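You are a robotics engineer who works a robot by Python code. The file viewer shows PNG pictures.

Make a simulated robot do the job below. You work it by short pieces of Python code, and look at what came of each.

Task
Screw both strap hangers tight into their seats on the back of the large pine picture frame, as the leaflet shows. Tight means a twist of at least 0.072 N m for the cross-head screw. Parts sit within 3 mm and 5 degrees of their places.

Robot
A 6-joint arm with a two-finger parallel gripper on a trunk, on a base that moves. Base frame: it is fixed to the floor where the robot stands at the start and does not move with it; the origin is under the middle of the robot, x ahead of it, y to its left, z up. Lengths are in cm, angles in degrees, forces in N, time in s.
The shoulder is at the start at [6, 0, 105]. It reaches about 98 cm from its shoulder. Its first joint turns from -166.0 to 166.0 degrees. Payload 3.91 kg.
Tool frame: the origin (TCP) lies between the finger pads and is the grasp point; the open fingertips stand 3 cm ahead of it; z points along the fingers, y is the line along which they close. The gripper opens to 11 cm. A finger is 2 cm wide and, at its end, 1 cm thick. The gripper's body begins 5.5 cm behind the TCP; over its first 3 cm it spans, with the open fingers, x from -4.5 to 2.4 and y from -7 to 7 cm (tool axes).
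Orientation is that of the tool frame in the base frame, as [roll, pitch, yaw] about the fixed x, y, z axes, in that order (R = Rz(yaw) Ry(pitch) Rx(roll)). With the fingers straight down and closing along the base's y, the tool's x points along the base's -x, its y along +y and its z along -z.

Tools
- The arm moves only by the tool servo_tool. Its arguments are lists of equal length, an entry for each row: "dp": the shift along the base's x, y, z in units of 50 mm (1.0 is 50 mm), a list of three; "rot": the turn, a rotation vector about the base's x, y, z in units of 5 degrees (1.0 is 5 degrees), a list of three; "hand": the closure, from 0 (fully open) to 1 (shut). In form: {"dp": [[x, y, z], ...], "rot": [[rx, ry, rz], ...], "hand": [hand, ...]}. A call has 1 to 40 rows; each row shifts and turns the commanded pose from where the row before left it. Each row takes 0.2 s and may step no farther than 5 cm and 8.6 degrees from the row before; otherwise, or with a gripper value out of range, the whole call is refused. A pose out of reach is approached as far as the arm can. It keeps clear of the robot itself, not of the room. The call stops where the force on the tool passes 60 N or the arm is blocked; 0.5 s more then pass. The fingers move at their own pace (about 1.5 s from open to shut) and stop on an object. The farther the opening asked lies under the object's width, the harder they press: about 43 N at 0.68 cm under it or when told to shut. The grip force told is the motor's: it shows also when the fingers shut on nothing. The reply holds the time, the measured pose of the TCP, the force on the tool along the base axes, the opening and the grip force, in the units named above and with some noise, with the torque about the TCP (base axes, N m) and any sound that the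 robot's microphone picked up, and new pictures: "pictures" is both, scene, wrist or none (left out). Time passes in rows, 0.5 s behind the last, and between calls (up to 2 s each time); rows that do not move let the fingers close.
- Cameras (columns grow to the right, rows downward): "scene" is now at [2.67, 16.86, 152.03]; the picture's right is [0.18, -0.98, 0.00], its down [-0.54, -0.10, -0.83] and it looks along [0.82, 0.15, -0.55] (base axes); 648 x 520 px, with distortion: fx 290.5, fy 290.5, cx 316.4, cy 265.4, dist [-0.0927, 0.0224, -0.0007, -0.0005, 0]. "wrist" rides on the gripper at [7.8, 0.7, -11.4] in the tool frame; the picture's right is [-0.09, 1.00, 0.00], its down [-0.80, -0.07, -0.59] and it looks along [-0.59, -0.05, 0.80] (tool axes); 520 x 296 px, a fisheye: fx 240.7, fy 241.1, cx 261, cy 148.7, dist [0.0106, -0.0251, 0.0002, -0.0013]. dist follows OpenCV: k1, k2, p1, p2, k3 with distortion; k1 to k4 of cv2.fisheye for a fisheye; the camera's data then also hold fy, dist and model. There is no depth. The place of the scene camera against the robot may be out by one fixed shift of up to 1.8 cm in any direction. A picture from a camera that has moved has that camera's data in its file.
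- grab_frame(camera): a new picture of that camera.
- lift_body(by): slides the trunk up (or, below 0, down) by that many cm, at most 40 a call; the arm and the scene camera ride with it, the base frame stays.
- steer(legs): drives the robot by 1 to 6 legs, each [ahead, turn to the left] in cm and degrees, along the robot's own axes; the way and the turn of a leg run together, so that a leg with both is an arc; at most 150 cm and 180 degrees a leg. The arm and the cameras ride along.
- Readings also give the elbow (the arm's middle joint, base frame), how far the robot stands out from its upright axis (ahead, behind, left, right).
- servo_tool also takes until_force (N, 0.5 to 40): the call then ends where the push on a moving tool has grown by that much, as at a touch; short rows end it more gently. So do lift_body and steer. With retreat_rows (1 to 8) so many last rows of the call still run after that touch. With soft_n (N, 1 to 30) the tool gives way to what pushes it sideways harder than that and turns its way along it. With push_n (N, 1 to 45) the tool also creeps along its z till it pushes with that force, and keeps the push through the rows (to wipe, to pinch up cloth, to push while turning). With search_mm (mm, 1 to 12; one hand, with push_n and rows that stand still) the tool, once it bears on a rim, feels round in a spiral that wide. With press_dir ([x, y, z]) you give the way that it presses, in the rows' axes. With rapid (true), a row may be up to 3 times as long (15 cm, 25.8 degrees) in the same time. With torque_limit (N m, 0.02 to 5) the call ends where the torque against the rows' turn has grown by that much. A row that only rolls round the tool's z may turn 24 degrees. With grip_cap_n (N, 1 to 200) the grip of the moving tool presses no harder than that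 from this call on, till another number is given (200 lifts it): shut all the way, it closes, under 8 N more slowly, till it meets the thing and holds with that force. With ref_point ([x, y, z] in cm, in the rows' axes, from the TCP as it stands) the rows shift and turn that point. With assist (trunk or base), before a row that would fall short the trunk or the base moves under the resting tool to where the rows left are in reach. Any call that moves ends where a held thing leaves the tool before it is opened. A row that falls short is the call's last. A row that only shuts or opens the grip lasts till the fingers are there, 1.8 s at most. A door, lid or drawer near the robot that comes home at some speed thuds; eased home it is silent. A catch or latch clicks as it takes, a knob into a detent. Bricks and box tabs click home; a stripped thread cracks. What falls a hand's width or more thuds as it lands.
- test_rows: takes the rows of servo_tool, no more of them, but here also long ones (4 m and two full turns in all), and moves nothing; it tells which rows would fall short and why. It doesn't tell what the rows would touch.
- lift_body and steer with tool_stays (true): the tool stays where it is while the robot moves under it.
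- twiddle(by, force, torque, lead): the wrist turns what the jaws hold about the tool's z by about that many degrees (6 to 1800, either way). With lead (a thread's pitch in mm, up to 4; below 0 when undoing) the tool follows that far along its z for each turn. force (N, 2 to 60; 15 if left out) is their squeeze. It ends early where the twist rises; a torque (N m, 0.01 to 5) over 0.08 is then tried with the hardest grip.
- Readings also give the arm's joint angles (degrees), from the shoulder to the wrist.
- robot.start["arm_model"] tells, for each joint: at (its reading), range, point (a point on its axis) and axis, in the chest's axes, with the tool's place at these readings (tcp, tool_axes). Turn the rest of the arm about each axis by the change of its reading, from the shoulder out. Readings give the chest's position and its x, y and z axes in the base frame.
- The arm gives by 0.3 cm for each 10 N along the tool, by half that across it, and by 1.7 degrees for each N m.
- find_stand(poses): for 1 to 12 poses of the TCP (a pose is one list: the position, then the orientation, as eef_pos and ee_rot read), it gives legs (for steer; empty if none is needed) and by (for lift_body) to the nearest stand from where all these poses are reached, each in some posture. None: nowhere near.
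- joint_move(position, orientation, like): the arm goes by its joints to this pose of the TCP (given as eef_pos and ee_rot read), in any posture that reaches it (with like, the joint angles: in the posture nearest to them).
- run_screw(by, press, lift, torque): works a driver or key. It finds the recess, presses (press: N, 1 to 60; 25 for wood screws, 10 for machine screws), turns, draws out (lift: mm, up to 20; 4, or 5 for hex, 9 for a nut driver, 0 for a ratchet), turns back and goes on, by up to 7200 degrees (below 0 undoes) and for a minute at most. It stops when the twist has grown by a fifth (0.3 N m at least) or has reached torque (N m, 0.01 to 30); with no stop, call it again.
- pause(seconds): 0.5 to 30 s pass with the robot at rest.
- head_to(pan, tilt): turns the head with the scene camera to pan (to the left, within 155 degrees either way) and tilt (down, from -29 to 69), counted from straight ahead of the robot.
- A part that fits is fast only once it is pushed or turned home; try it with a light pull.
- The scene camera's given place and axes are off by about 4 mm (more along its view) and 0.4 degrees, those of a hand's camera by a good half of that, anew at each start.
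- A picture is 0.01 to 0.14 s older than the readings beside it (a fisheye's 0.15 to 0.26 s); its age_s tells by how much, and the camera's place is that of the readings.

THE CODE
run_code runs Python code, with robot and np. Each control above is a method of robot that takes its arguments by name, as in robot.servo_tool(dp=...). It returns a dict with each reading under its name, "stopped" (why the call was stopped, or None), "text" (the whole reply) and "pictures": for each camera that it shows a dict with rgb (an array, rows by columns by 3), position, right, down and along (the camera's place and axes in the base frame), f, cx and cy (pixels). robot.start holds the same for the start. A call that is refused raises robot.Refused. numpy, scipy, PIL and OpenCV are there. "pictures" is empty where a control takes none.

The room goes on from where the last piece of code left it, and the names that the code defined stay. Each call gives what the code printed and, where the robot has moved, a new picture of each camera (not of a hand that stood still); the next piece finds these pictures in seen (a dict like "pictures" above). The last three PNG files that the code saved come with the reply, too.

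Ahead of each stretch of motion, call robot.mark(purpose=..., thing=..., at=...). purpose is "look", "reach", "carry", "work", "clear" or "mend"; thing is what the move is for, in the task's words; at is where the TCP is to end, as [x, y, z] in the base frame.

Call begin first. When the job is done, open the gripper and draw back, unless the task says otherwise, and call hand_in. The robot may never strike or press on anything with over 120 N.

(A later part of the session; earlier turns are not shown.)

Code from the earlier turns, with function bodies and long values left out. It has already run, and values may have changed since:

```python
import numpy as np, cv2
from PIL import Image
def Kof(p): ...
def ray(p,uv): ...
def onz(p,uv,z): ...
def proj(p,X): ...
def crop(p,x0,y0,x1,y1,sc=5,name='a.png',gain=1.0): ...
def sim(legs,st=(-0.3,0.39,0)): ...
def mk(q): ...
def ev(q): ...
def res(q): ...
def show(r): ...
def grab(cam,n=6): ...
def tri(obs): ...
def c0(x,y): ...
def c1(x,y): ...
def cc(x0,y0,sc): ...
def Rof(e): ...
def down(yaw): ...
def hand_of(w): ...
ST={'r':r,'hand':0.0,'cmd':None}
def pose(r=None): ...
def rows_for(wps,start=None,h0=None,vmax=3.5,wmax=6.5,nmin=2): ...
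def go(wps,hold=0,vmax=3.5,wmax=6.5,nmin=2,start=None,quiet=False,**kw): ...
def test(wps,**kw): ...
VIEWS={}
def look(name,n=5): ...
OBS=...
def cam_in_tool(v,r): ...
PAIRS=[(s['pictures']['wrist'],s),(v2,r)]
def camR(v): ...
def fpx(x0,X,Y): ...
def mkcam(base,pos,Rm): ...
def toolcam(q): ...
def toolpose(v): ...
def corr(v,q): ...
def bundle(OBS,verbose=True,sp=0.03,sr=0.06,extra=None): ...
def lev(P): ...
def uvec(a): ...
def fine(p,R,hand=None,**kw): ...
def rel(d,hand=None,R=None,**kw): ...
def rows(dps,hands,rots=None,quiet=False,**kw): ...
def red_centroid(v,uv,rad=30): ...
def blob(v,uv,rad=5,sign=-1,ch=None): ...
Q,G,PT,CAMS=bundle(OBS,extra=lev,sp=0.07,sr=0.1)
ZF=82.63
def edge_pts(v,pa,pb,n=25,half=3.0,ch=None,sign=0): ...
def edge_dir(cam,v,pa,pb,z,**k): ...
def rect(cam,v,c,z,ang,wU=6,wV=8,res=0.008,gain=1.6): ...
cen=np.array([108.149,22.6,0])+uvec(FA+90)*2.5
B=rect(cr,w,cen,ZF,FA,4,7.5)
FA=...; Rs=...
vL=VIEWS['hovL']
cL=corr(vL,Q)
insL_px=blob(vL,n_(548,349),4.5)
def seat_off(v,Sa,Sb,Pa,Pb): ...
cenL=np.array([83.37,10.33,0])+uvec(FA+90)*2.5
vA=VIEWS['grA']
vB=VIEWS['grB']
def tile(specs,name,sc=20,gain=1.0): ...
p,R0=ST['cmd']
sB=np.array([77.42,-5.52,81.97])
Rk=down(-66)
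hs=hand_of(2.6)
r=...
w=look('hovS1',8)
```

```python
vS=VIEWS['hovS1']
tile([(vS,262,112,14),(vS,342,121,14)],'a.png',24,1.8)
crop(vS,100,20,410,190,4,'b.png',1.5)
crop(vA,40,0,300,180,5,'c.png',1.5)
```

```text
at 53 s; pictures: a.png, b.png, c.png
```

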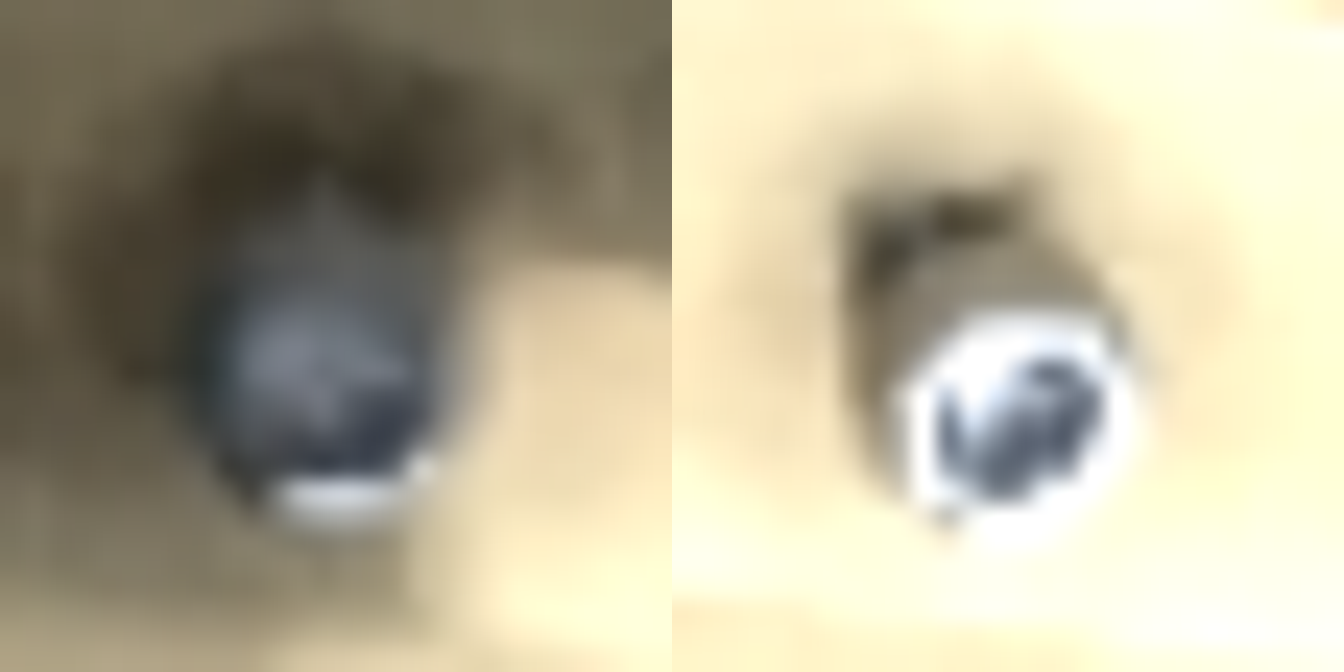

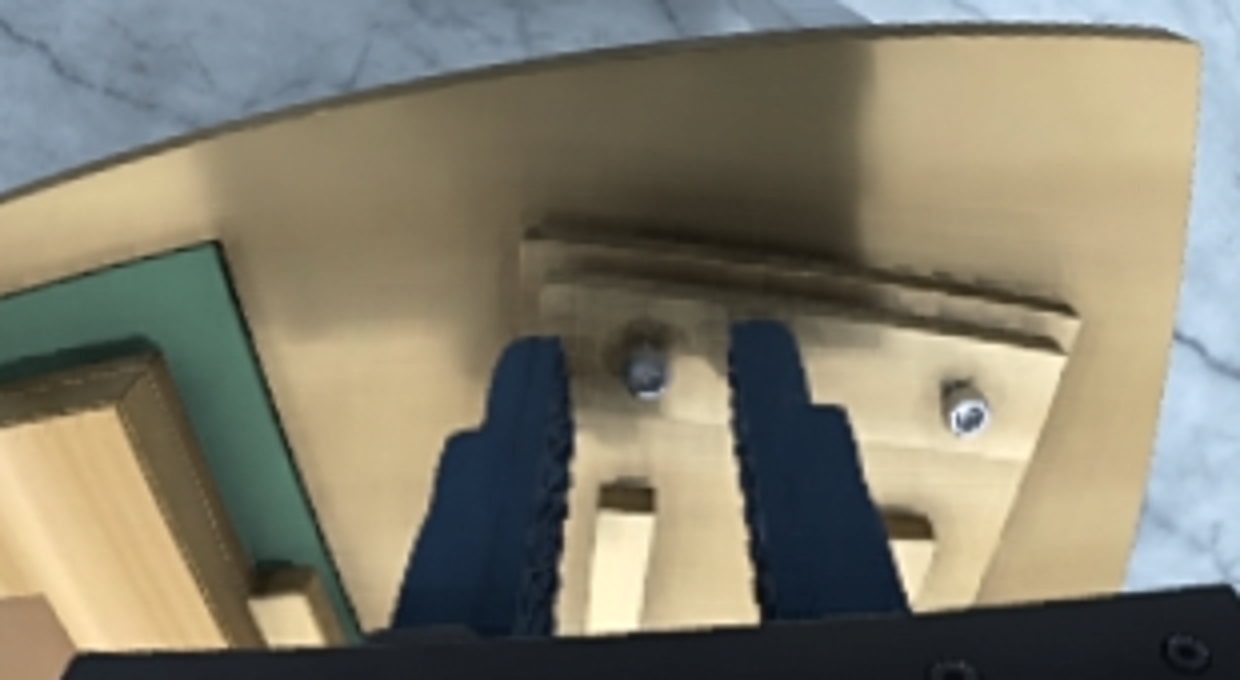

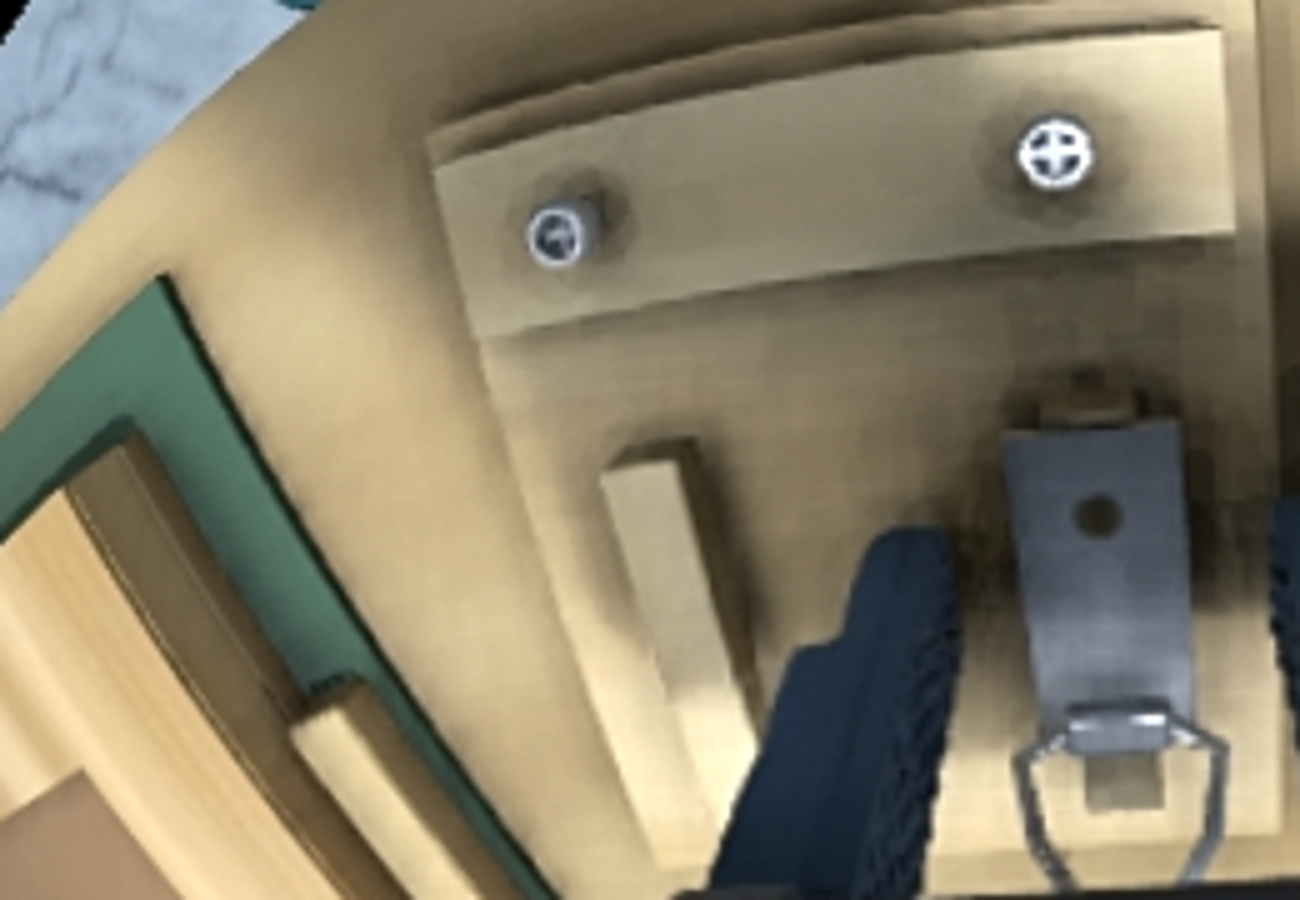

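```python
q_=cc(100,20,4); r_=cc(40,0,5); t1=cc(248,98,24); t2=cc(328,107,24); t3=cc(135,30,20); t4=cc(234,14,20)
for k,uv in {'sB':t1(333,405),'sA':t2(1018-672,424),'mFL':q_(216,241),'fFL':q_(118,403),'iFL':q_(45,596),'boardFR':q_(524,240),'stripFR':q_(540,284),'stripFL':q_(1068,354),'stL':q_(301,592)}.items(): OBS[k]['hovS1']=uv
for k,uv in {'sB':t3(322,350),'sA':t4(980-640,336),'mFL':r_(160,276),'fFL':r_(62,487),'iFL':r_(83,769),'boardFR':r_(428,135),'stripFR':r_(435,170),'stripFL':r_(1221,29),'stripBL':r_(1235,234),'stripBR':r_(480,343),'stL':r_(338,703),'A_hole':r_(1098,515)}.items(): OBS[k]['grA']=uv
OBS['hL']['hovL']=insL_px; OBS['arrow']['hovL']=red_centroid(vL,(124,106),26)
def lev2(P): return np.r_[lev(P),(P['fFL'][2]-82.70)/0.06]
Q,G,PT,CAMS=bundle(OBS,extra=lev2,sp=0.08,sr=0.1); tc=toolcam(Q)
cS=CAMS['hovS1']; Rt=camR(cS)@camR(tc).T; pt=cS['position']-Rt@tc['position']
print('true tool',pt,'screw in tool',Rt.T@(PT['sB']-pt),'cmd',ST['cmd'][0])
```

```text
q [-0.065 -0.127  0.025  0.05   0.031 -0.169] sd [0.063 0.036 0.074 0.107 0.194 0.11 ] g [ 0.094 -0.052 -0.004] cost 33.78050534993102 304
  grA [ 0.02  -0.029 -0.046 -0.005  0.028 -0.047]
  grB [-0.002  0.068  0.092  0.027 -0.029  0.059]
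  hovB [ 0.042 -0.072 -0.025 -0.05   0.054 -0.004]
  hovL [ 0.012 -0.023 -0.005 -0.007  0.001 -0.015]
  hovR [ 0.074 -0.008 -0.045  0.002 -0.03  -0.015]
  hovS1 [-0.033 -0.015  0.034  0.012 -0.052  0.08 ]
  way1 [-0.184  0.099  0.014  0.028  0.021 -0.029]
B_hole [76.521 -1.09  81.881] [0.047 0.071 0.103]
A_hole [70.511 -2.223 81.872] [0.057 0.069 0.098]
B_FR [77.813 -2.047 81.849] [0.046 0.068 0.102]
B_FL [75.697 -2.522 81.865] [0.048 0.068 0.103]
A_FR [71.861 -3.198 81.861] [0.06  0.068 0.105]
A_FL [69.687 -3.635 81.864] [0.07  0.071 0.106]
B_knuckle [75.873  1.941 82.211] [0.06  0.092 0.149]
B_ring [75.476  3.916 83.946] [0.061 0.099 0.137]
sB [77.436 -5.532 82.27 ] [0.045 0.061 0.088]
sA [71.563 -6.802 82.265] [0.054 0.063 0.089]
stripFR [79.627 -6.288 81.428] [0.048 0.061 0.084]
stripFL [69.883 -8.426 81.437] [0.06  0.065 0.088]
stripBR [79.068 -3.881 81.437] [0.046 0.062 0.085]
stripBL [69.341 -6.008 81.442] [0.061 0.065 0.088]
boardFR [80.192 -6.666 80.627] [0.049 0.063 0.09 ]
boardBR [77.408  5.917 80.638] [0.063 0.091 0.097]
fFL [87.045 -2.125 82.697] [0.056 0.06  0.054]
fFR [115.608  11.938  82.699] [0.15  0.118 0.06 ]
iFL [89.063  3.773 82.701] [0.058 0.066 0.059]
iFR [109.788  13.95   82.698] [0.125 0.109 0.059]
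mFL [86.157 -4.774 80.168] [0.058 0.064 0.087]
mFR [118.403  11.141  80.17 ] [0.176 0.129 0.091]
stFL [94.095 -0.52  81.385] [0.075 0.071 0.078]
stFR [110.112   7.389  81.387] [0.128 0.109 0.08 ]
stL [82.946  2.549 81.385] [0.049 0.071 0.077]
arrow [94.784 18.464 82.291] [0.073 0.084 0.11 ]
hR [107.633  23.614  82.447] [0.088 0.104 0.123]
hL [82.828 11.432 82.448] [0.075 0.077 0.119]
iBL [82.393 17.431 82.701] [0.093 0.089 0.059]
true tool [77.452 -5.746 85.701] screw in tool [-0.197 -0.053  3.432] cmd [77.42 -5.52 85.9 ]
at 53 s; pictures: none, as the robot has not moved
```

```python
r=rows([[-0.01,0.08,-0.35],[-0.01,0.05,-0.4],[0,0,-0.25],[0,0,0],[0,0,0]],[hand_of(1.9)]*5,quiet=True); show(r)
w=look('grS1',10); PAIRS.append((w,r)); print(toolpose(w)[0])
def overlay(v,x0,y0,x1,y1,sc,name,gain,curves):
    im=np.array(Image.fromarray(np.clip(v['f32'][y0:y1,x0:x1]*gain,0,255).astype(np.uint8)).resize(((x1-x0)*sc,(y1-y0)*sc),Image.BICUBIC))
    for uv,col in curves:
        for a in (np.array(uv).reshape(-1,2)-[x0,y0]+.5)*sc-.5: cv2.circle(im,(int(round(a[0])),int(round(a[1]))),2,col,-1)
    Image.fromarray(im).save(name)
def circ(c,rad,n=24): a=np.arange(n)*2*np.pi/n; return np.array(c)+rad*np.stack([np.cos(a),np.sin(a),0*a],1)
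zt=toolpose(w)[0][2]-82.27; print(zt)
overlay(w,236,90,290,140,20,'a.png',1.8,[(proj(tc,circ([0,0,zt],0.42)),(255,0,0)),(proj(tc,[0,0,zt]),(255,0,0))])
```

```text
{'stopped': None, 'clock': 54.5, 'eef_pos': [77.42, -5.52, 84.83], 'ee_rot': [-179.8, 0.0, -66.1], 'ft_force': [-0.9, -0.1, -0.1], 'ft_torque': [0.0, -0.01, 0.0], 'grip_width': 1.89, 'grip_force': 0.0, 'joint angles': [-29.1, 36.7, 0.0, 111.8, -0.5, 31.5, 33.6], 'robot x, y, heading': [121.45, -38.38, 118.1]}
[77.337 -5.432 84.738]
2.4676462876350485
at 55 s; pictures: scene, wrist, a.png
```

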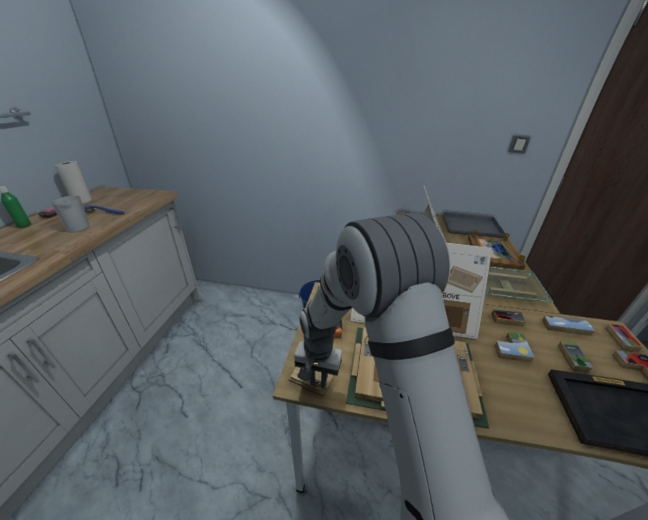

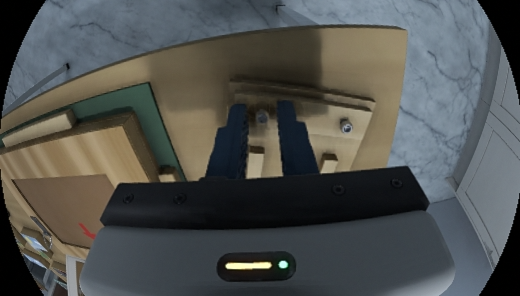

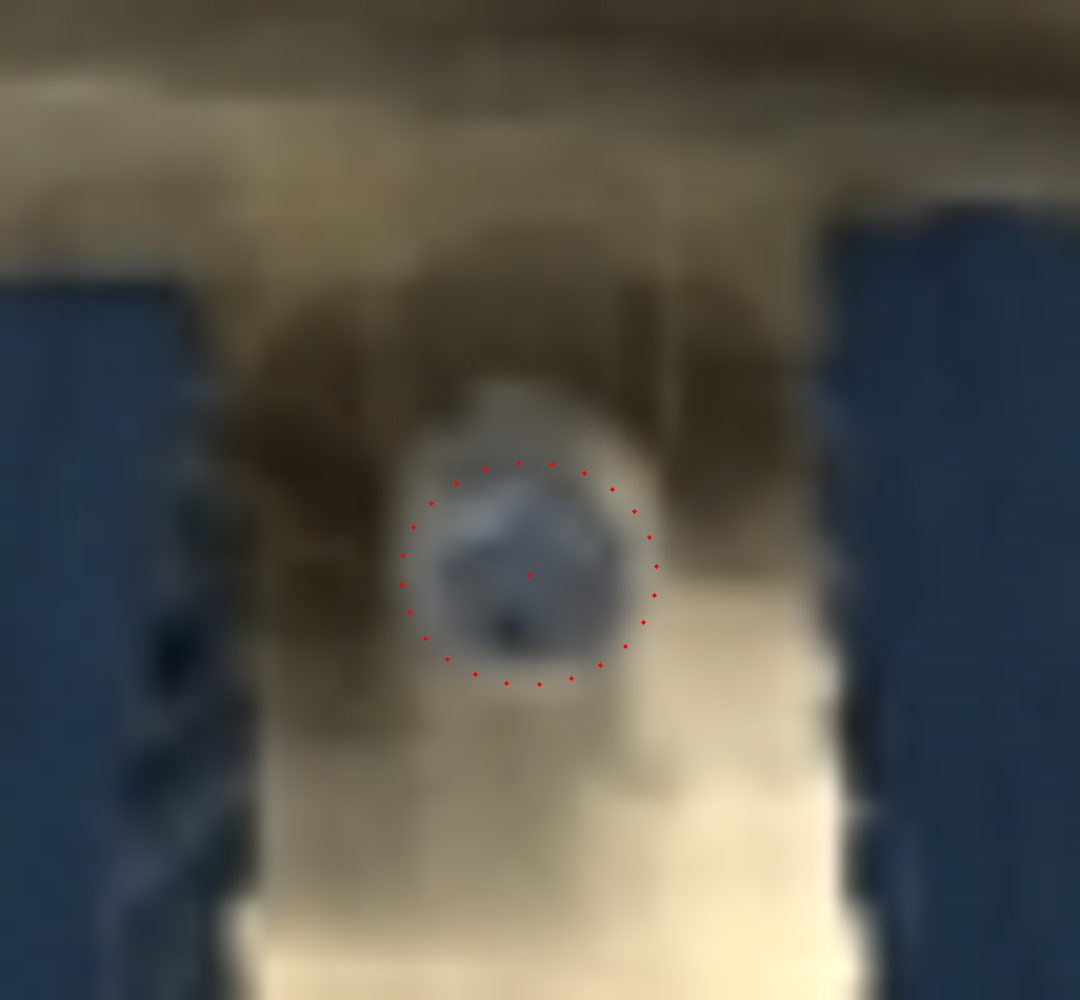

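```python
r=rows([[0,0,0]]*2,[1,1],grip_cap_n=35,quiet=True); show(r)
if 0.6<r['grip_width']<1.1:
    p,R0=ST['cmd']; holeR=np.array([107.62,23.66,82.65])
    robot.mark(purpose="carry",thing="cross-head screw",at=[107.62,23.66,86.0])
    r=go([(p+[0,0,1.0],R0,1),(p+[0,0,2.2],R0,1),(p+[2,2,5],R0,1),(holeR+[-1,-1.5,7],Rs,1),(holeR+[0,0,5.0],Rs,1)],hold=3,vmax=2.8)
    w=look('hovI1',10); PAIRS.append((w,r)); print(toolpose(w)[0])
    overlay(w,232,68,292,138,16,'a.png',1.8,[(proj(tc,circ([0,0,2.47],0.42,12)),(255,0,0))])
```

```text
{'stopped': None, 'clock': 55.5, 'eef_pos': [77.39, -5.5, 84.8], 'ee_rot': [-179.8, 0.0, -66.1], 'ft_force': [-0.8, 0.5, 1.1], 'ft_torque': [-0.02, -0.05, 0.02], 'grip_width': 0.77, 'grip_force': 33.8, 'joint angles': [-29.1, 36.7, 0.0, 111.7, -0.5, 31.6, 33.6], 'robot x, y, heading': [121.45, -38.38, 118.1]}
clock: 60.0
eef_pos: [107.59, 23.61, 87.45]
ee_rot: [-179.9, -0.1, -64.0]
ft_force: [0.9, -0.1, -1.1]
mean force: [0.21, 0.12, -0.13]
ft_torque: [0.01, 0.0, -0.01]
grip_width: 0.77
grip_force: 33.4
joint angles: [16.5, 41.5, 0.0, 95.7, -0.1, 42.9, -14.4]
elbow: [113.09, -4.07, 132.47]
joints allow a turn about the tool's z of: [180.0, -150.0]
trunk travel left (down, up): [-47.5, 13.5]
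robot x, y, heading: [121.45, -38.38, 118.1]
stands out: [66.5, 26.0, 26.3, 26.3]
chest position: [121.6, -37.85, 104.97]
chest axes: [[-0.4689, 0.8833, -0.0002], [-0.8833, -0.4689, 0.0], [-0.0001, 0.0002, 1.0]]
head pan, tilt: [10.2, 33.5]
[107.546  23.626  87.41 ]
at 60 s; pictures: scene, wrist, a.png
```

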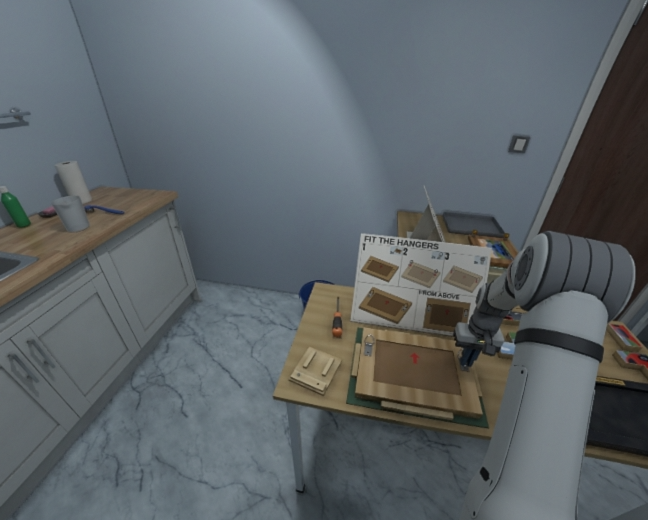

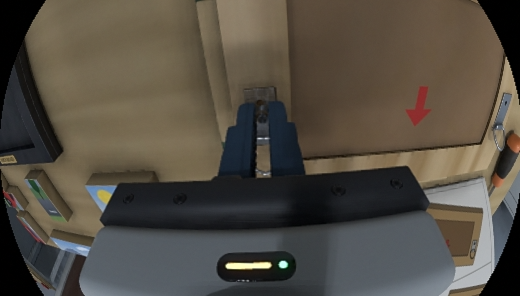

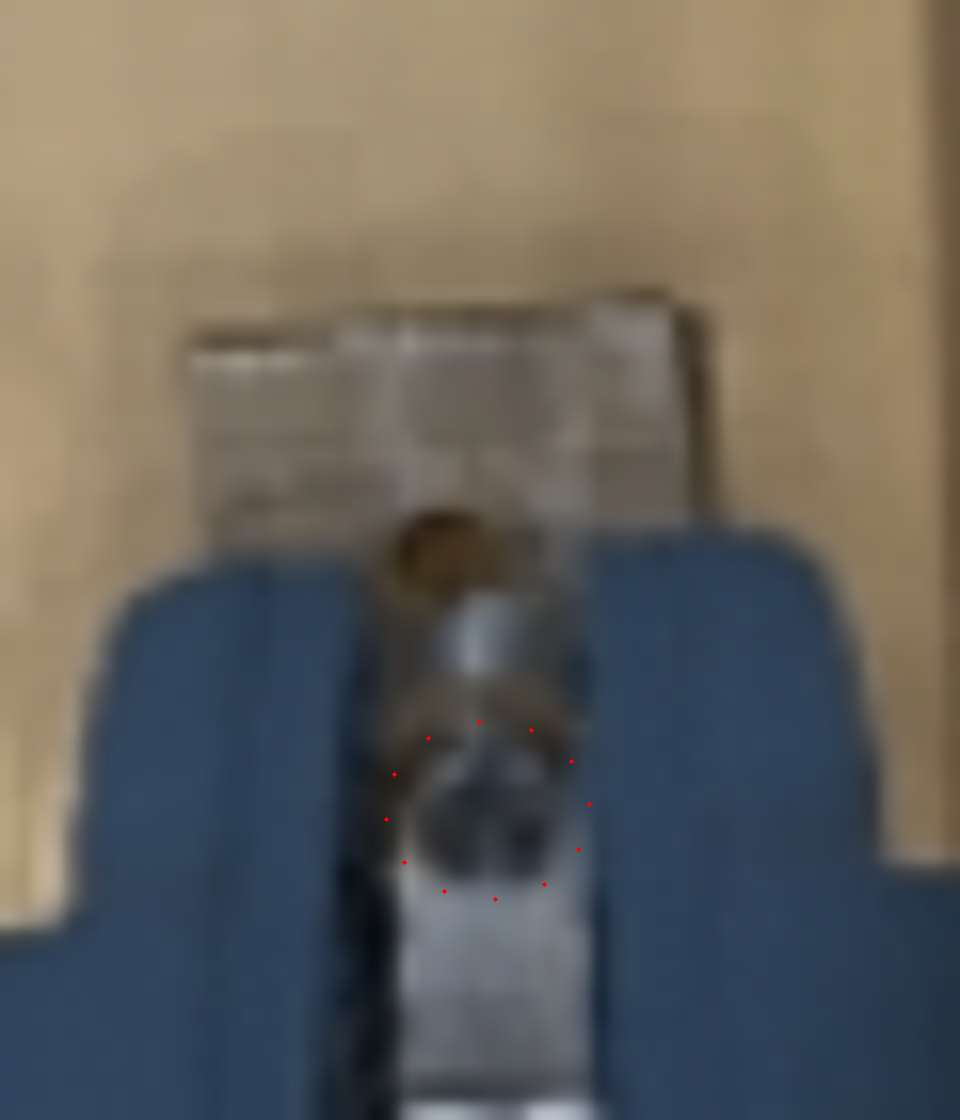

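```python
u_=cc(232,68,16); pt,Rt=toolpose(w)
for z in (3.7,3.9,4.1,4.3): print(z,(proj(tc,[0.25,0,z])[0]-[232,68]+.5)*16-.5)
cw=corr(w,Q)
for zf in (82.6,82.7):
    H=onz(cw,u_(449,553),zf-0.05); S_=onz(cw,[u_(186,332),u_(706,293)],zf); tip=pt+Rt@[0,0,4.0]
    insE=S_.mean(0)+uvec(FA+90)*1.3
    print(zf,'seat w',np.linalg.norm(S_[0]-S_[1]),'hole-tip U,V',(H-tip)@uvec(FA),(H-tip)@uvec(FA+90),'insert-tip',(insE-tip)@uvec(FA),(insE-tip)@uvec(FA+90),tip,H)
print(ST['cmd'][0])
```

```text
3.7 [481.408 624.482]
3.9 [481.318 604.314]
4.1 [481.229 584.565]
4.3 [481.141 565.223]
82.6 seat w 2.3467778075245875 hole-tip U,V 0.1656382514548544 -0.060676634641216115 insert-tip 0.07225019316437598 0.008329091192381625 [107.556  23.619  83.41 ] [107.731  23.637  82.55 ]
82.7 seat w 2.332340192205373 hole-tip U,V 0.16073045128807167 -0.10765629539597171 insert-tip 0.06790182917061242 -0.03122187963708084 [107.556  23.619  83.41 ] [107.747  23.593  82.65 ]
[107.62  23.66  87.65]
at 60 s; pictures: none, as the robot has not moved
```

```python
d=0.10*uvec(FA)-0.04*uvec(FA+90)
r=rows([d+[0,0,-0.25],[0,0,-0.25],[0,0,0],[0,0,0]],[1]*4,quiet=True); show(r)
w=look('lowI1',10); PAIRS.append((w,r)); print(toolpose(w)[0])
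def seat_model(v,zf=82.68):
    """where the seat's front corners would show if the insert were on the tool's axis"""
    pt,Rt=toolpose(v); c=corr(v,Q); ax=pt+Rt@np.array([0,0,pt[2]-zf]); ax[2]=zf
    fr=[ax-1.3*uvec(FA+90)+t*uvec(FA) for t in np.linspace(-1.2,1.2,9)]+[ax+t*uvec(FA+90)+sg*1.2*uvec(FA) for t in (-1,-.7,-.4) for sg in(-1,1)]
    return [(proj(c,fr),(0,255,0)),(proj(c,circ(ax,0.3,12)),(255,255,0))]
overlay(w,232,78,292,128,20,'a.png',1.8,seat_model(w))
```

```text
{'stopped': None, 'clock': 60.9, 'eef_pos': [107.74, 23.48, 87.06], 'ee_rot': [-179.9, -0.1, -64.0], 'ft_force': [-0.3, 0.2, 0.3], 'ft_torque': [0.01, -0.05, 0.01], 'grip_width': 0.77, 'grip_force': 33.7, 'joint angles': [16.6, 41.8, 0.0, 95.9, -0.1, 42.4, -14.6], 'robot x, y, heading': [121.45, -38.38, 118.1]}
[107.558  23.622  86.937]
at 61 s; pictures: scene, wrist, a.png
```

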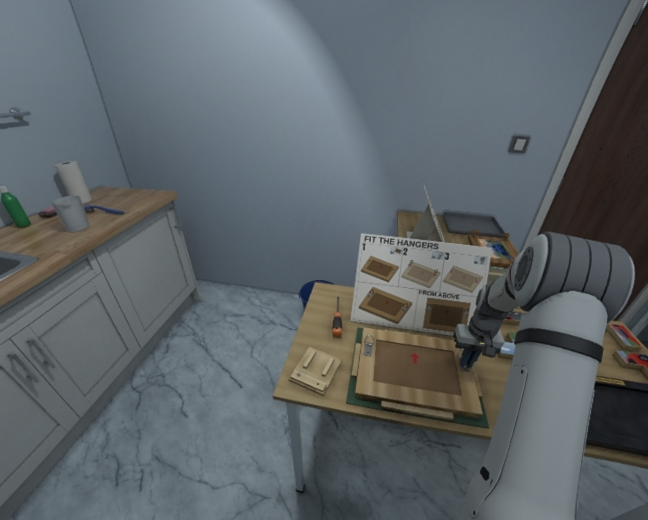

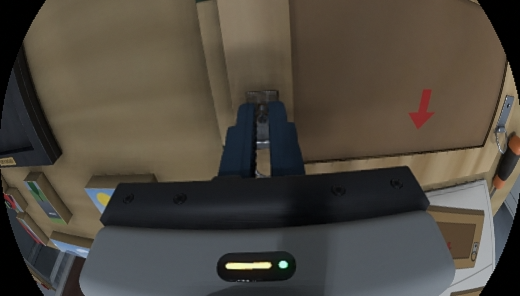

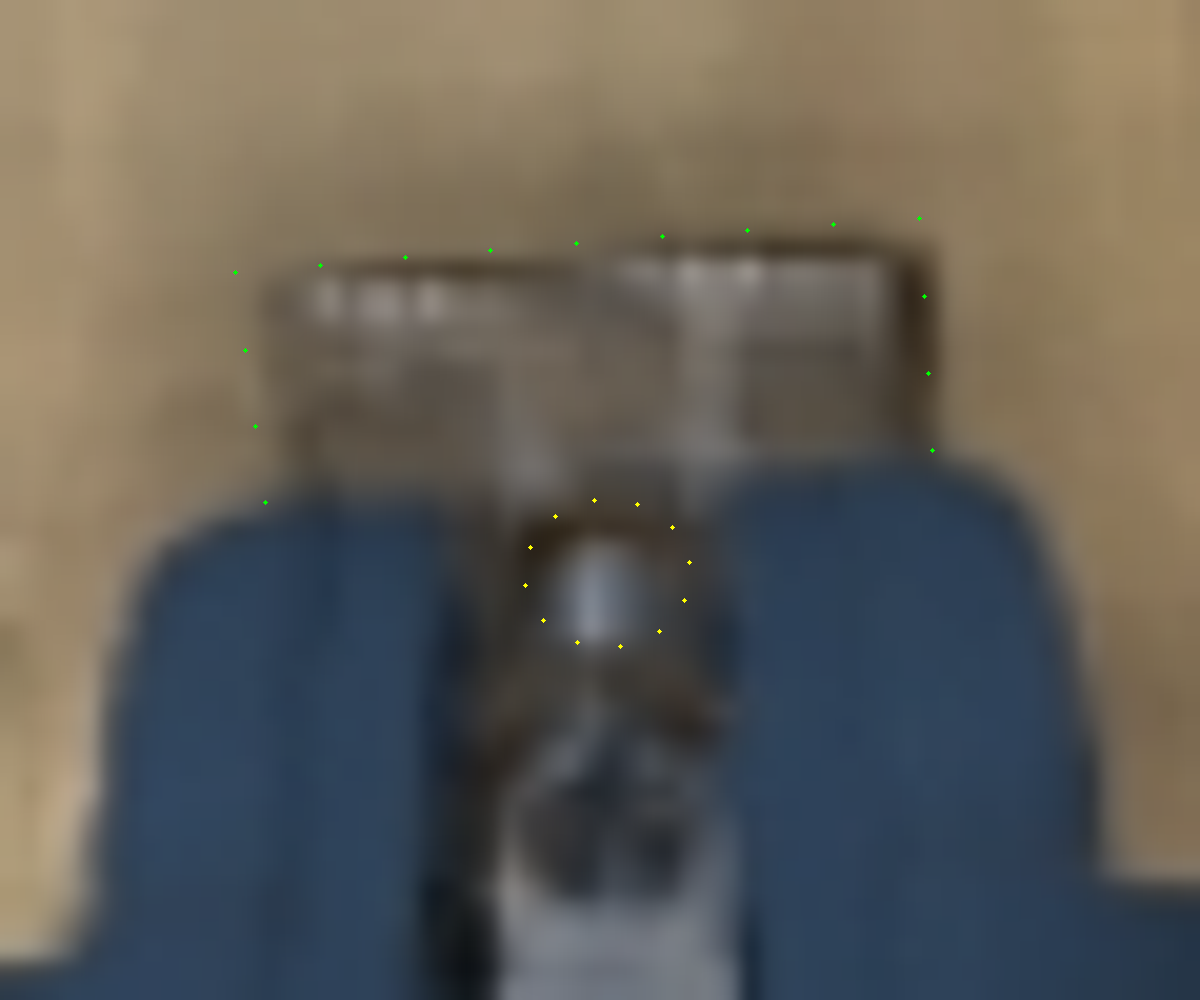

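```python
p,R0=ST['cmd']
r=rows([-0.03*uvec(FA)+[0,0,-0.1]]+[[0,0,-0.1]]*11,[1]*12,until_force=3.0)
w=look('inI1',10); PAIRS.append((w,r)); print(toolpose(w)[0])
overlay(w,232,78,292,128,20,'a.png',1.8,seat_model(w))
```

```text
clock: 64.0
eef_pos: [107.54, 23.59, 86.03]
ee_rot: [-179.9, -0.1, -64.0]
ft_force: [0.5, -0.5, 1.0]
ft_torque: [0.03, -0.03, -0.03]
grip_width: 0.77
grip_force: 33.6
joint angles: [16.5, 42.8, 0.0, 95.8, -0.1, 41.5, -14.5]
elbow: [112.98, -3.11, 131.86]
joints allow a turn about the tool's z of: [180.0, -150.0]
trunk travel left (down, up): [-47.5, 13.5]
robot x, y, heading: [121.45, -38.38, 118.1]
stands out: [66.5, 26.0, 26.3, 26.3]
chest position: [121.6, -37.86, 104.97]
chest axes: [[-0.4689, 0.8833, -0.0001], [-0.8833, -0.4689, 0.0], [-0.0001, 0.0001, 1.0]]
head pan, tilt: [10.2, 33.5]
stopped in row 12: the force on the tool changed by as much as was asked; the commanded pose now lies on the row's line, as far along as the tool got
[107.543  23.543  85.936]
at 64 s; pictures: scene, wrist, a.png
```

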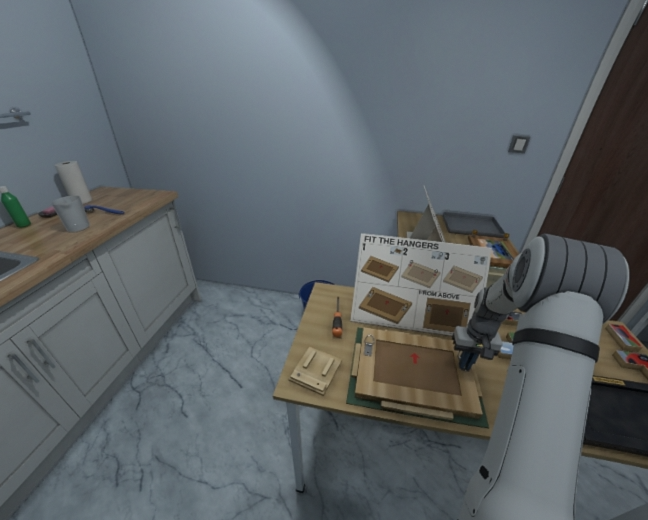

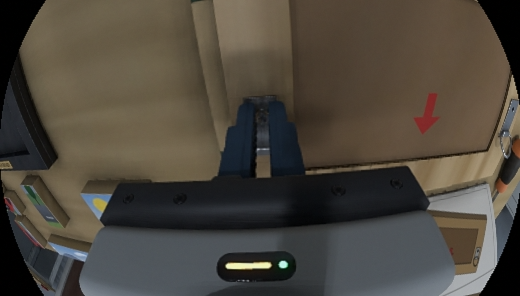

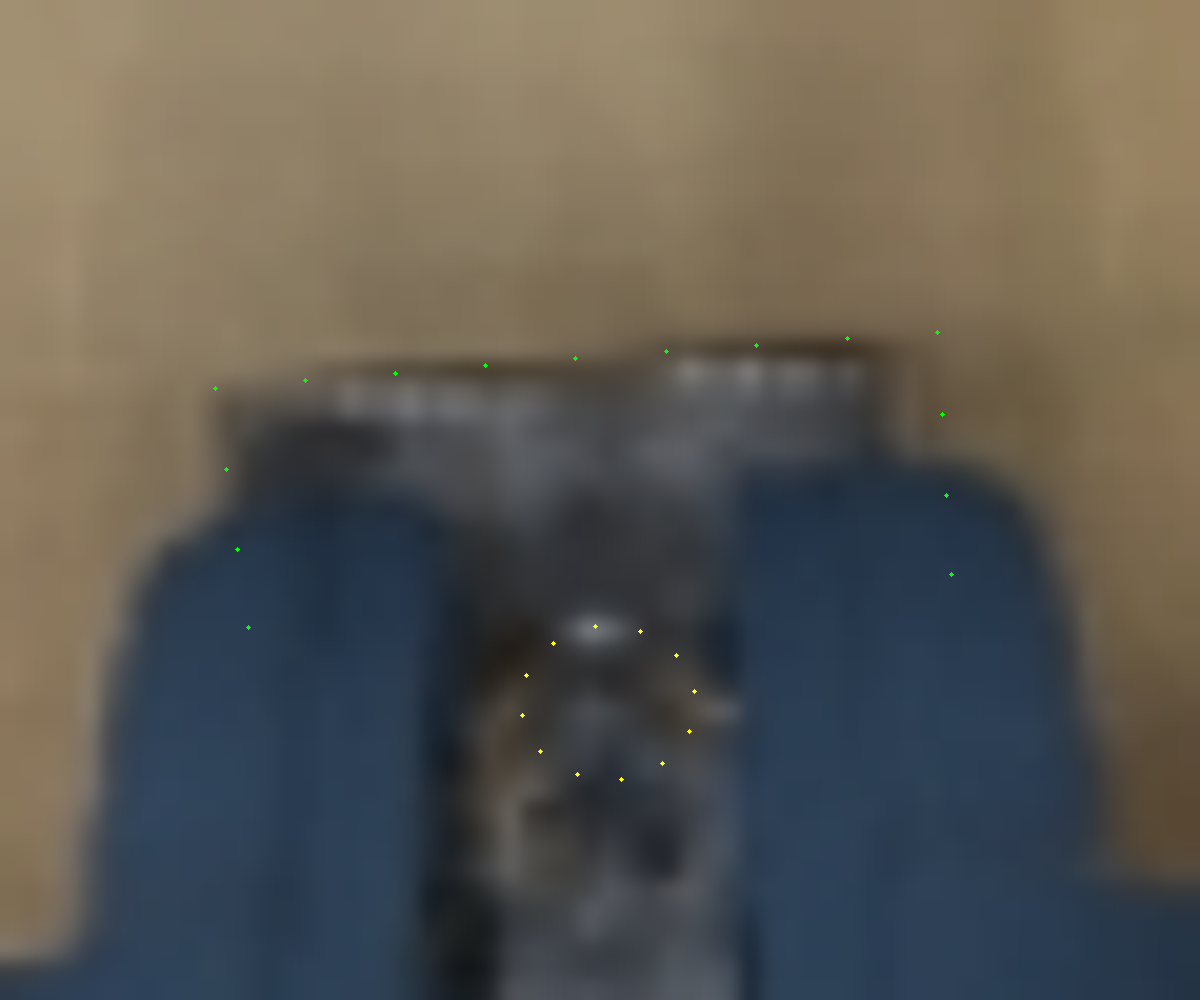

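```python
robot.mark(purpose="work",thing="cross-head screw",at=[107.55,23.57,85.85])
r=robot.twiddle(by=540,force=15,lead=0.8); ST['r']=r; ST['cmd']=None; print(r['text'])
w=look('tw1',10); PAIRS.append((w,r)); print(toolpose(w)[0])
crop(w,222,78,302,158,14,'a.png',1.8)
```

```text
clock: 98.5
eef_pos: [107.64, 23.67, 85.94]
ee_rot: [-179.3, 0.5, -64.2]
ft_force: [0.4, 0.6, 1.1]
mean force: [0.21, 0.26, 0.71]
ft_torque: [-0.01, -0.05, 0.06]
grip_width: 1.49
grip_force: 0.1
joint angles: [16.4, 42.8, 0.0, 96.2, -0.7, 40.5, -13.6]
elbow: [112.98, -3.11, 131.86]
trunk travel left (down, up): [-47.5, 13.5]
robot x, y, heading: [121.45, -38.38, 118.1]
stands out: [66.3, 26.0, 26.3, 26.3]
chest position: [121.6, -37.86, 104.97]
chest axes: [[-0.4688, 0.8833, -0.0002], [-0.8833, -0.4688, 0.0], [-0.0001, 0.0002, 1.0]]
head pan, tilt: [10.2, 33.5]
fingers rolled: 540.0
strokes: 5
[107.637  23.559  85.851]
at 98 s; pictures: scene, wrist, a.png
```

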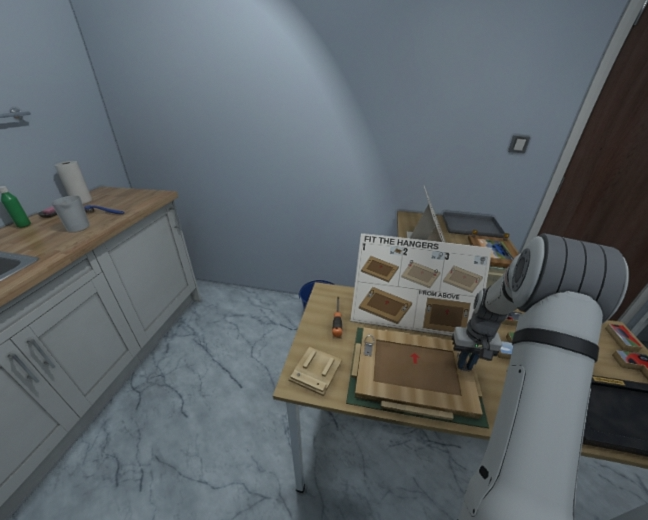

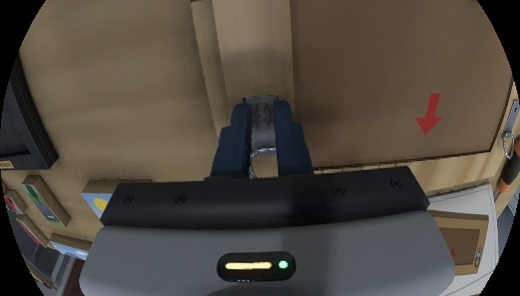

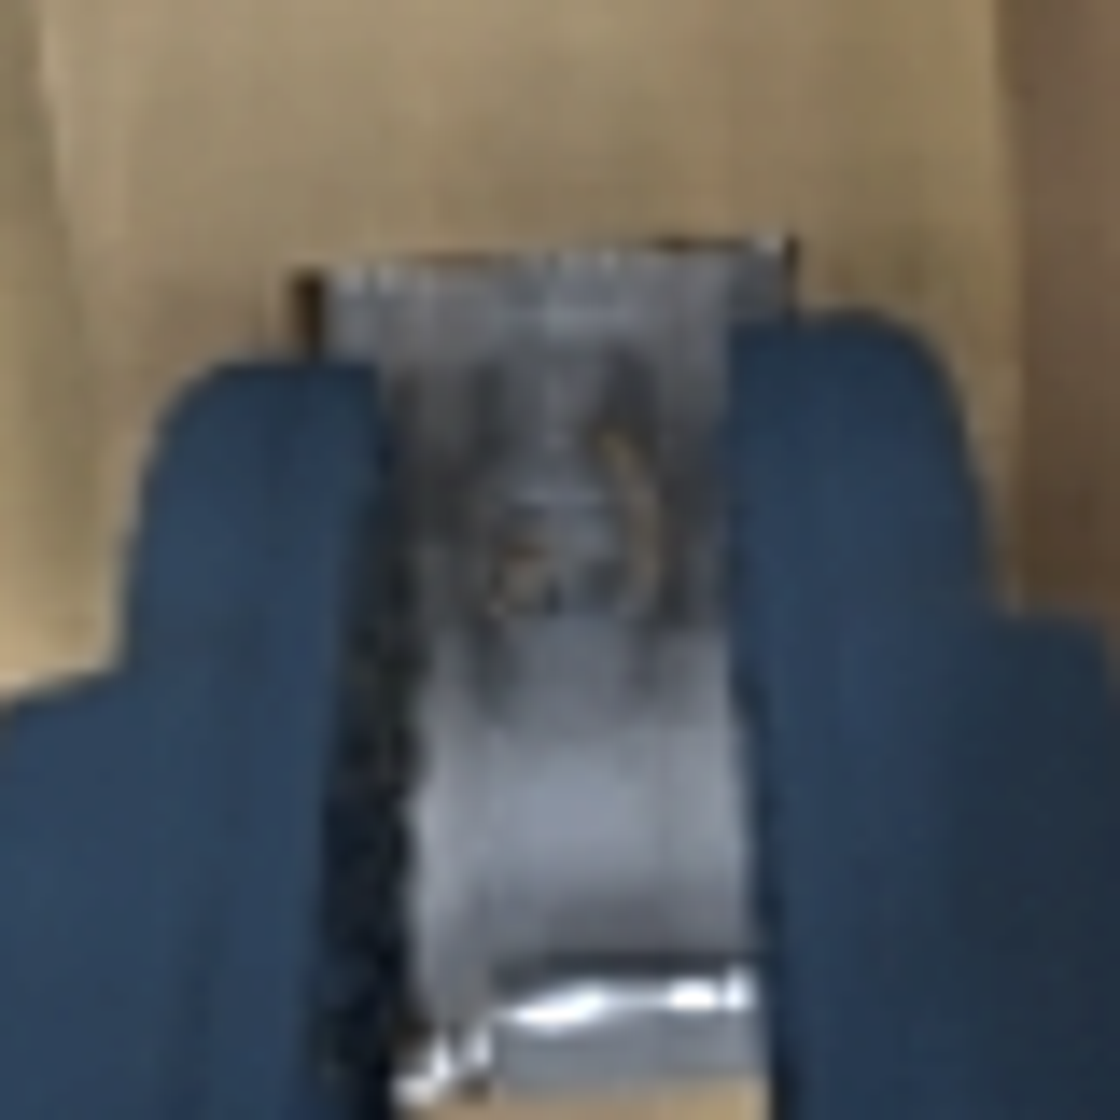

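```python
p,R0=pose(); ST['hand']=hand_of(1.5); sA=np.array([71.56,-6.80,82.27]); hs=hand_of(2.2)
robot.mark(purpose="reach",thing="second cross-head screw",at=[71.56,-6.8,84.8])
mid=np.array([97.0,15.0,89.0])
r=go([(p+[0,0,2.5],R0,hand_of(1.9)),(p+[-2,-1.5,3.3],Rs,hs),(mid,down(-65),hs)],vmax=2.8,hold=1)
w=look('side2',10); PAIRS.append((w,r)); cw=corr(w,Q)
for nm,c in (('a.png',cen),('b.png',cenL)):
    u=proj(cw,[c[0],c[1],82.7])[0]; crop(w,int(u[0])-35,int(u[1])-35,int(u[0])+35,int(u[1])+35,14,nm,1.5); print(int(u[0])-35,int(u[1])-35)
```

```text
clock: 100.4
eef_pos: [96.91, 14.8, 88.87]
ee_rot: [-179.6, -0.2, -64.8]
ft_force: [0.0, 0.4, 0.2]
ft_torque: [-0.02, 0.01, 0.02]
grip_width: 2.2
grip_force: 0.1
joint angles: [3.0, 34.7, 0.0, 106.1, -0.4, 39.3, 0.1]
elbow: [107.83, -9.22, 135.75]
joints allow a turn about the tool's z of: [170.0, -170.0]
trunk travel left (down, up): [-47.5, 13.5]
robot x, y, heading: [121.45, -38.38, 118.1]
stands out: [63.0, 26.0, 26.3, 26.3]
chest position: [121.6, -37.87, 104.98]
chest axes: [[-0.4689, 0.8833, 0.0], [-0.8833, -0.4689, -0.0001], [-0.0001, 0.0, 1.0]]
head pan, tilt: [10.2, 33.5]
99 118
375 95
at 100 s; pictures: scene, wrist, a.png, b.png
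```

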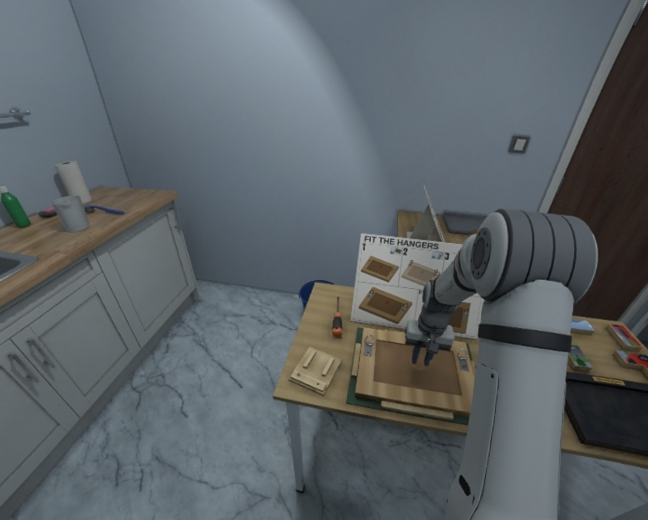

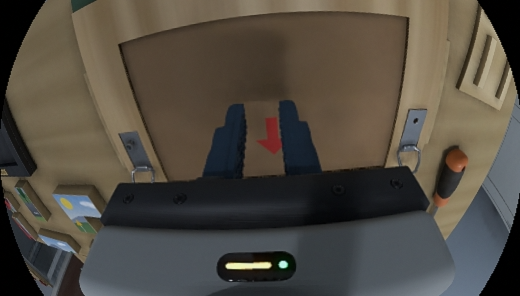

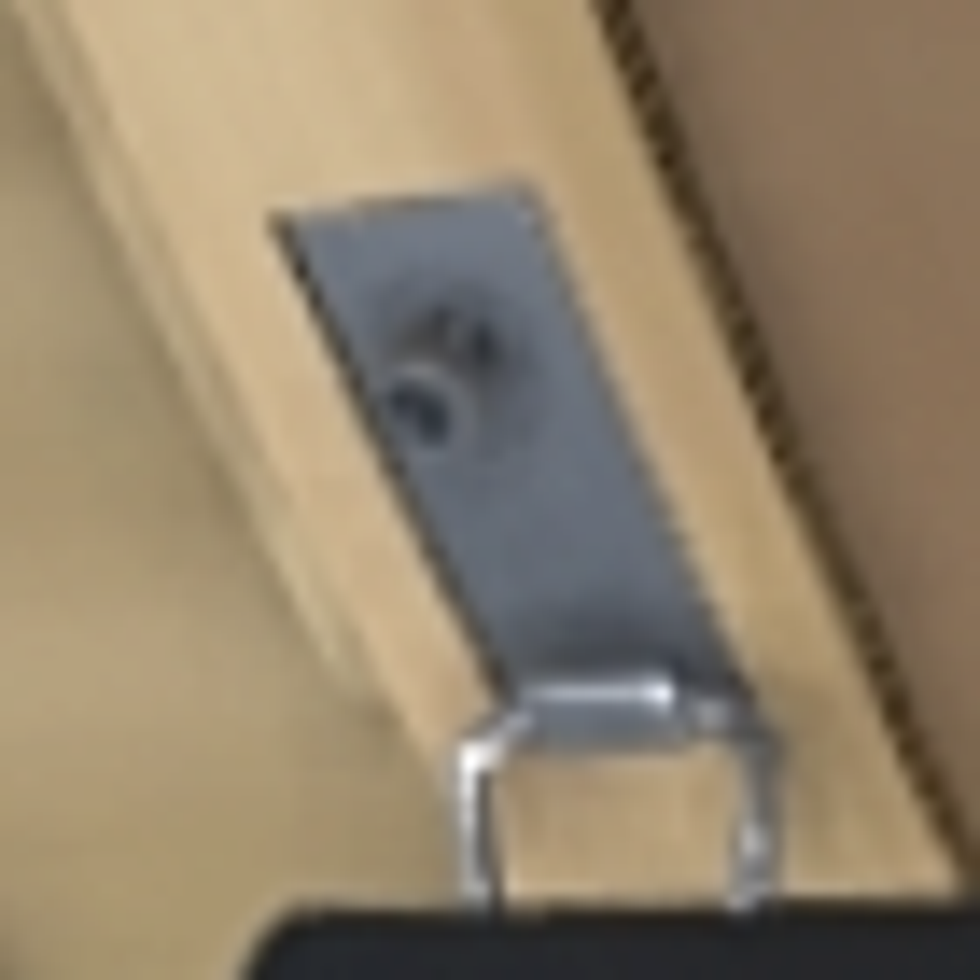

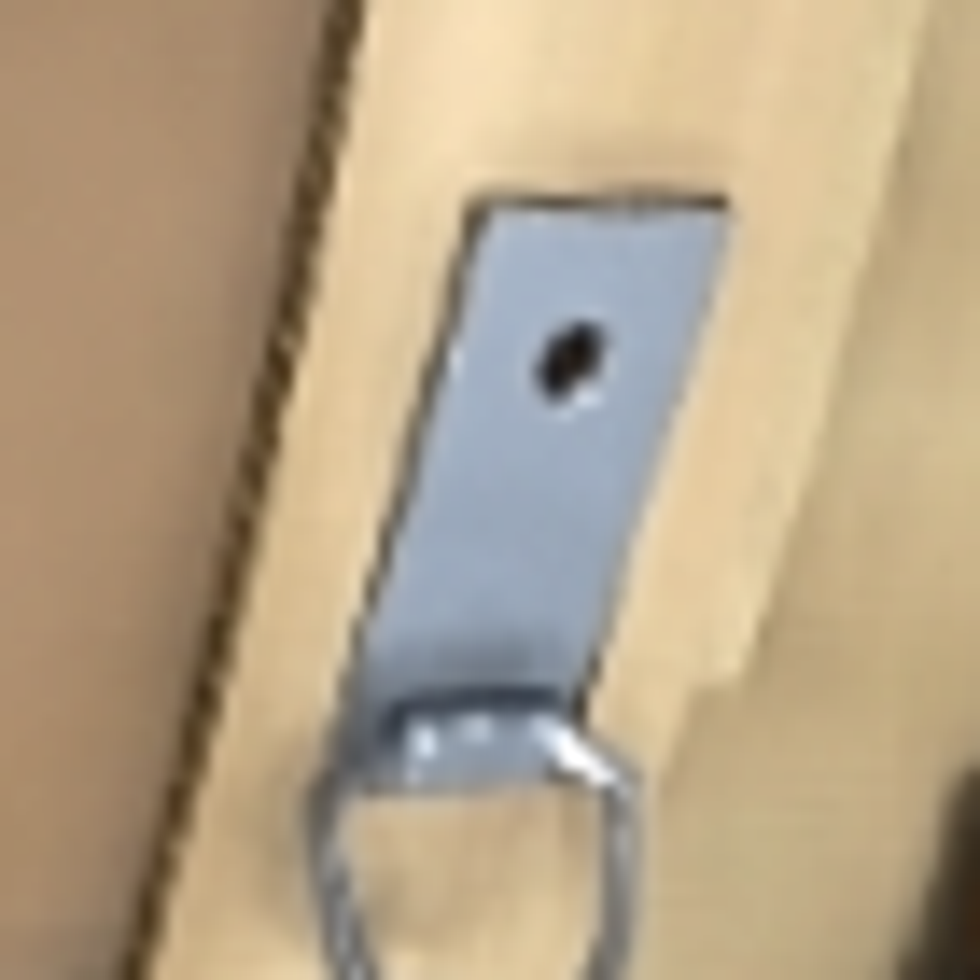

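```python
r=go([(np.r_[sA[:2]+[1.5,1.2],88.0],Rk,hs),(np.r_[sA[:2],86.5],Rk,hs),(np.r_[sA[:2],84.92],Rk,hs)],hold=3,vmax=2.8)
w=look('grS2',10); PAIRS.append((w,r)); pt,Rt=toolpose(w); zt=pt[2]-82.27; print(pt,zt)
overlay(w,236,90,290,140,20,'a.png',1.8,[(proj(tc,circ([0,0,zt],0.42)),(255,0,0)),(proj(tc,[0,0,zt]),(255,0,0))])
```

```text
clock: 104.1
eef_pos: [71.28, -6.94, 84.88]
ee_rot: [-179.9, -0.3, -65.8]
ft_force: [-0.3, -0.5, -0.4]
mean force: [-0.15, 0.07, -0.39]
ft_torque: [-0.02, 0.03, -0.03]
grip_width: 2.2
grip_force: 0.0
joint angles: [-33.6, 40.7, 0.0, 102.9, 0.1, 36.7, 37.3]
elbow: [93.55, -18.88, 132.84]
joints allow a turn about the tool's z of: [130.0, -210.0]
trunk travel left (down, up): [-47.5, 13.5]
robot x, y, heading: [121.45, -38.38, 118.1]
stands out: [57.0, 26.0, 35.6, 26.3]
chest position: [121.6, -37.86, 104.97]
chest axes: [[-0.4688, 0.8833, -0.0002], [-0.8833, -0.4688, -0.0001], [-0.0001, 0.0001, 1.0]]
head pan, tilt: [10.2, 33.5]
[71.432 -6.909 84.854] 2.5841363951652596
at 104 s; pictures: scene, wrist, a.png
```

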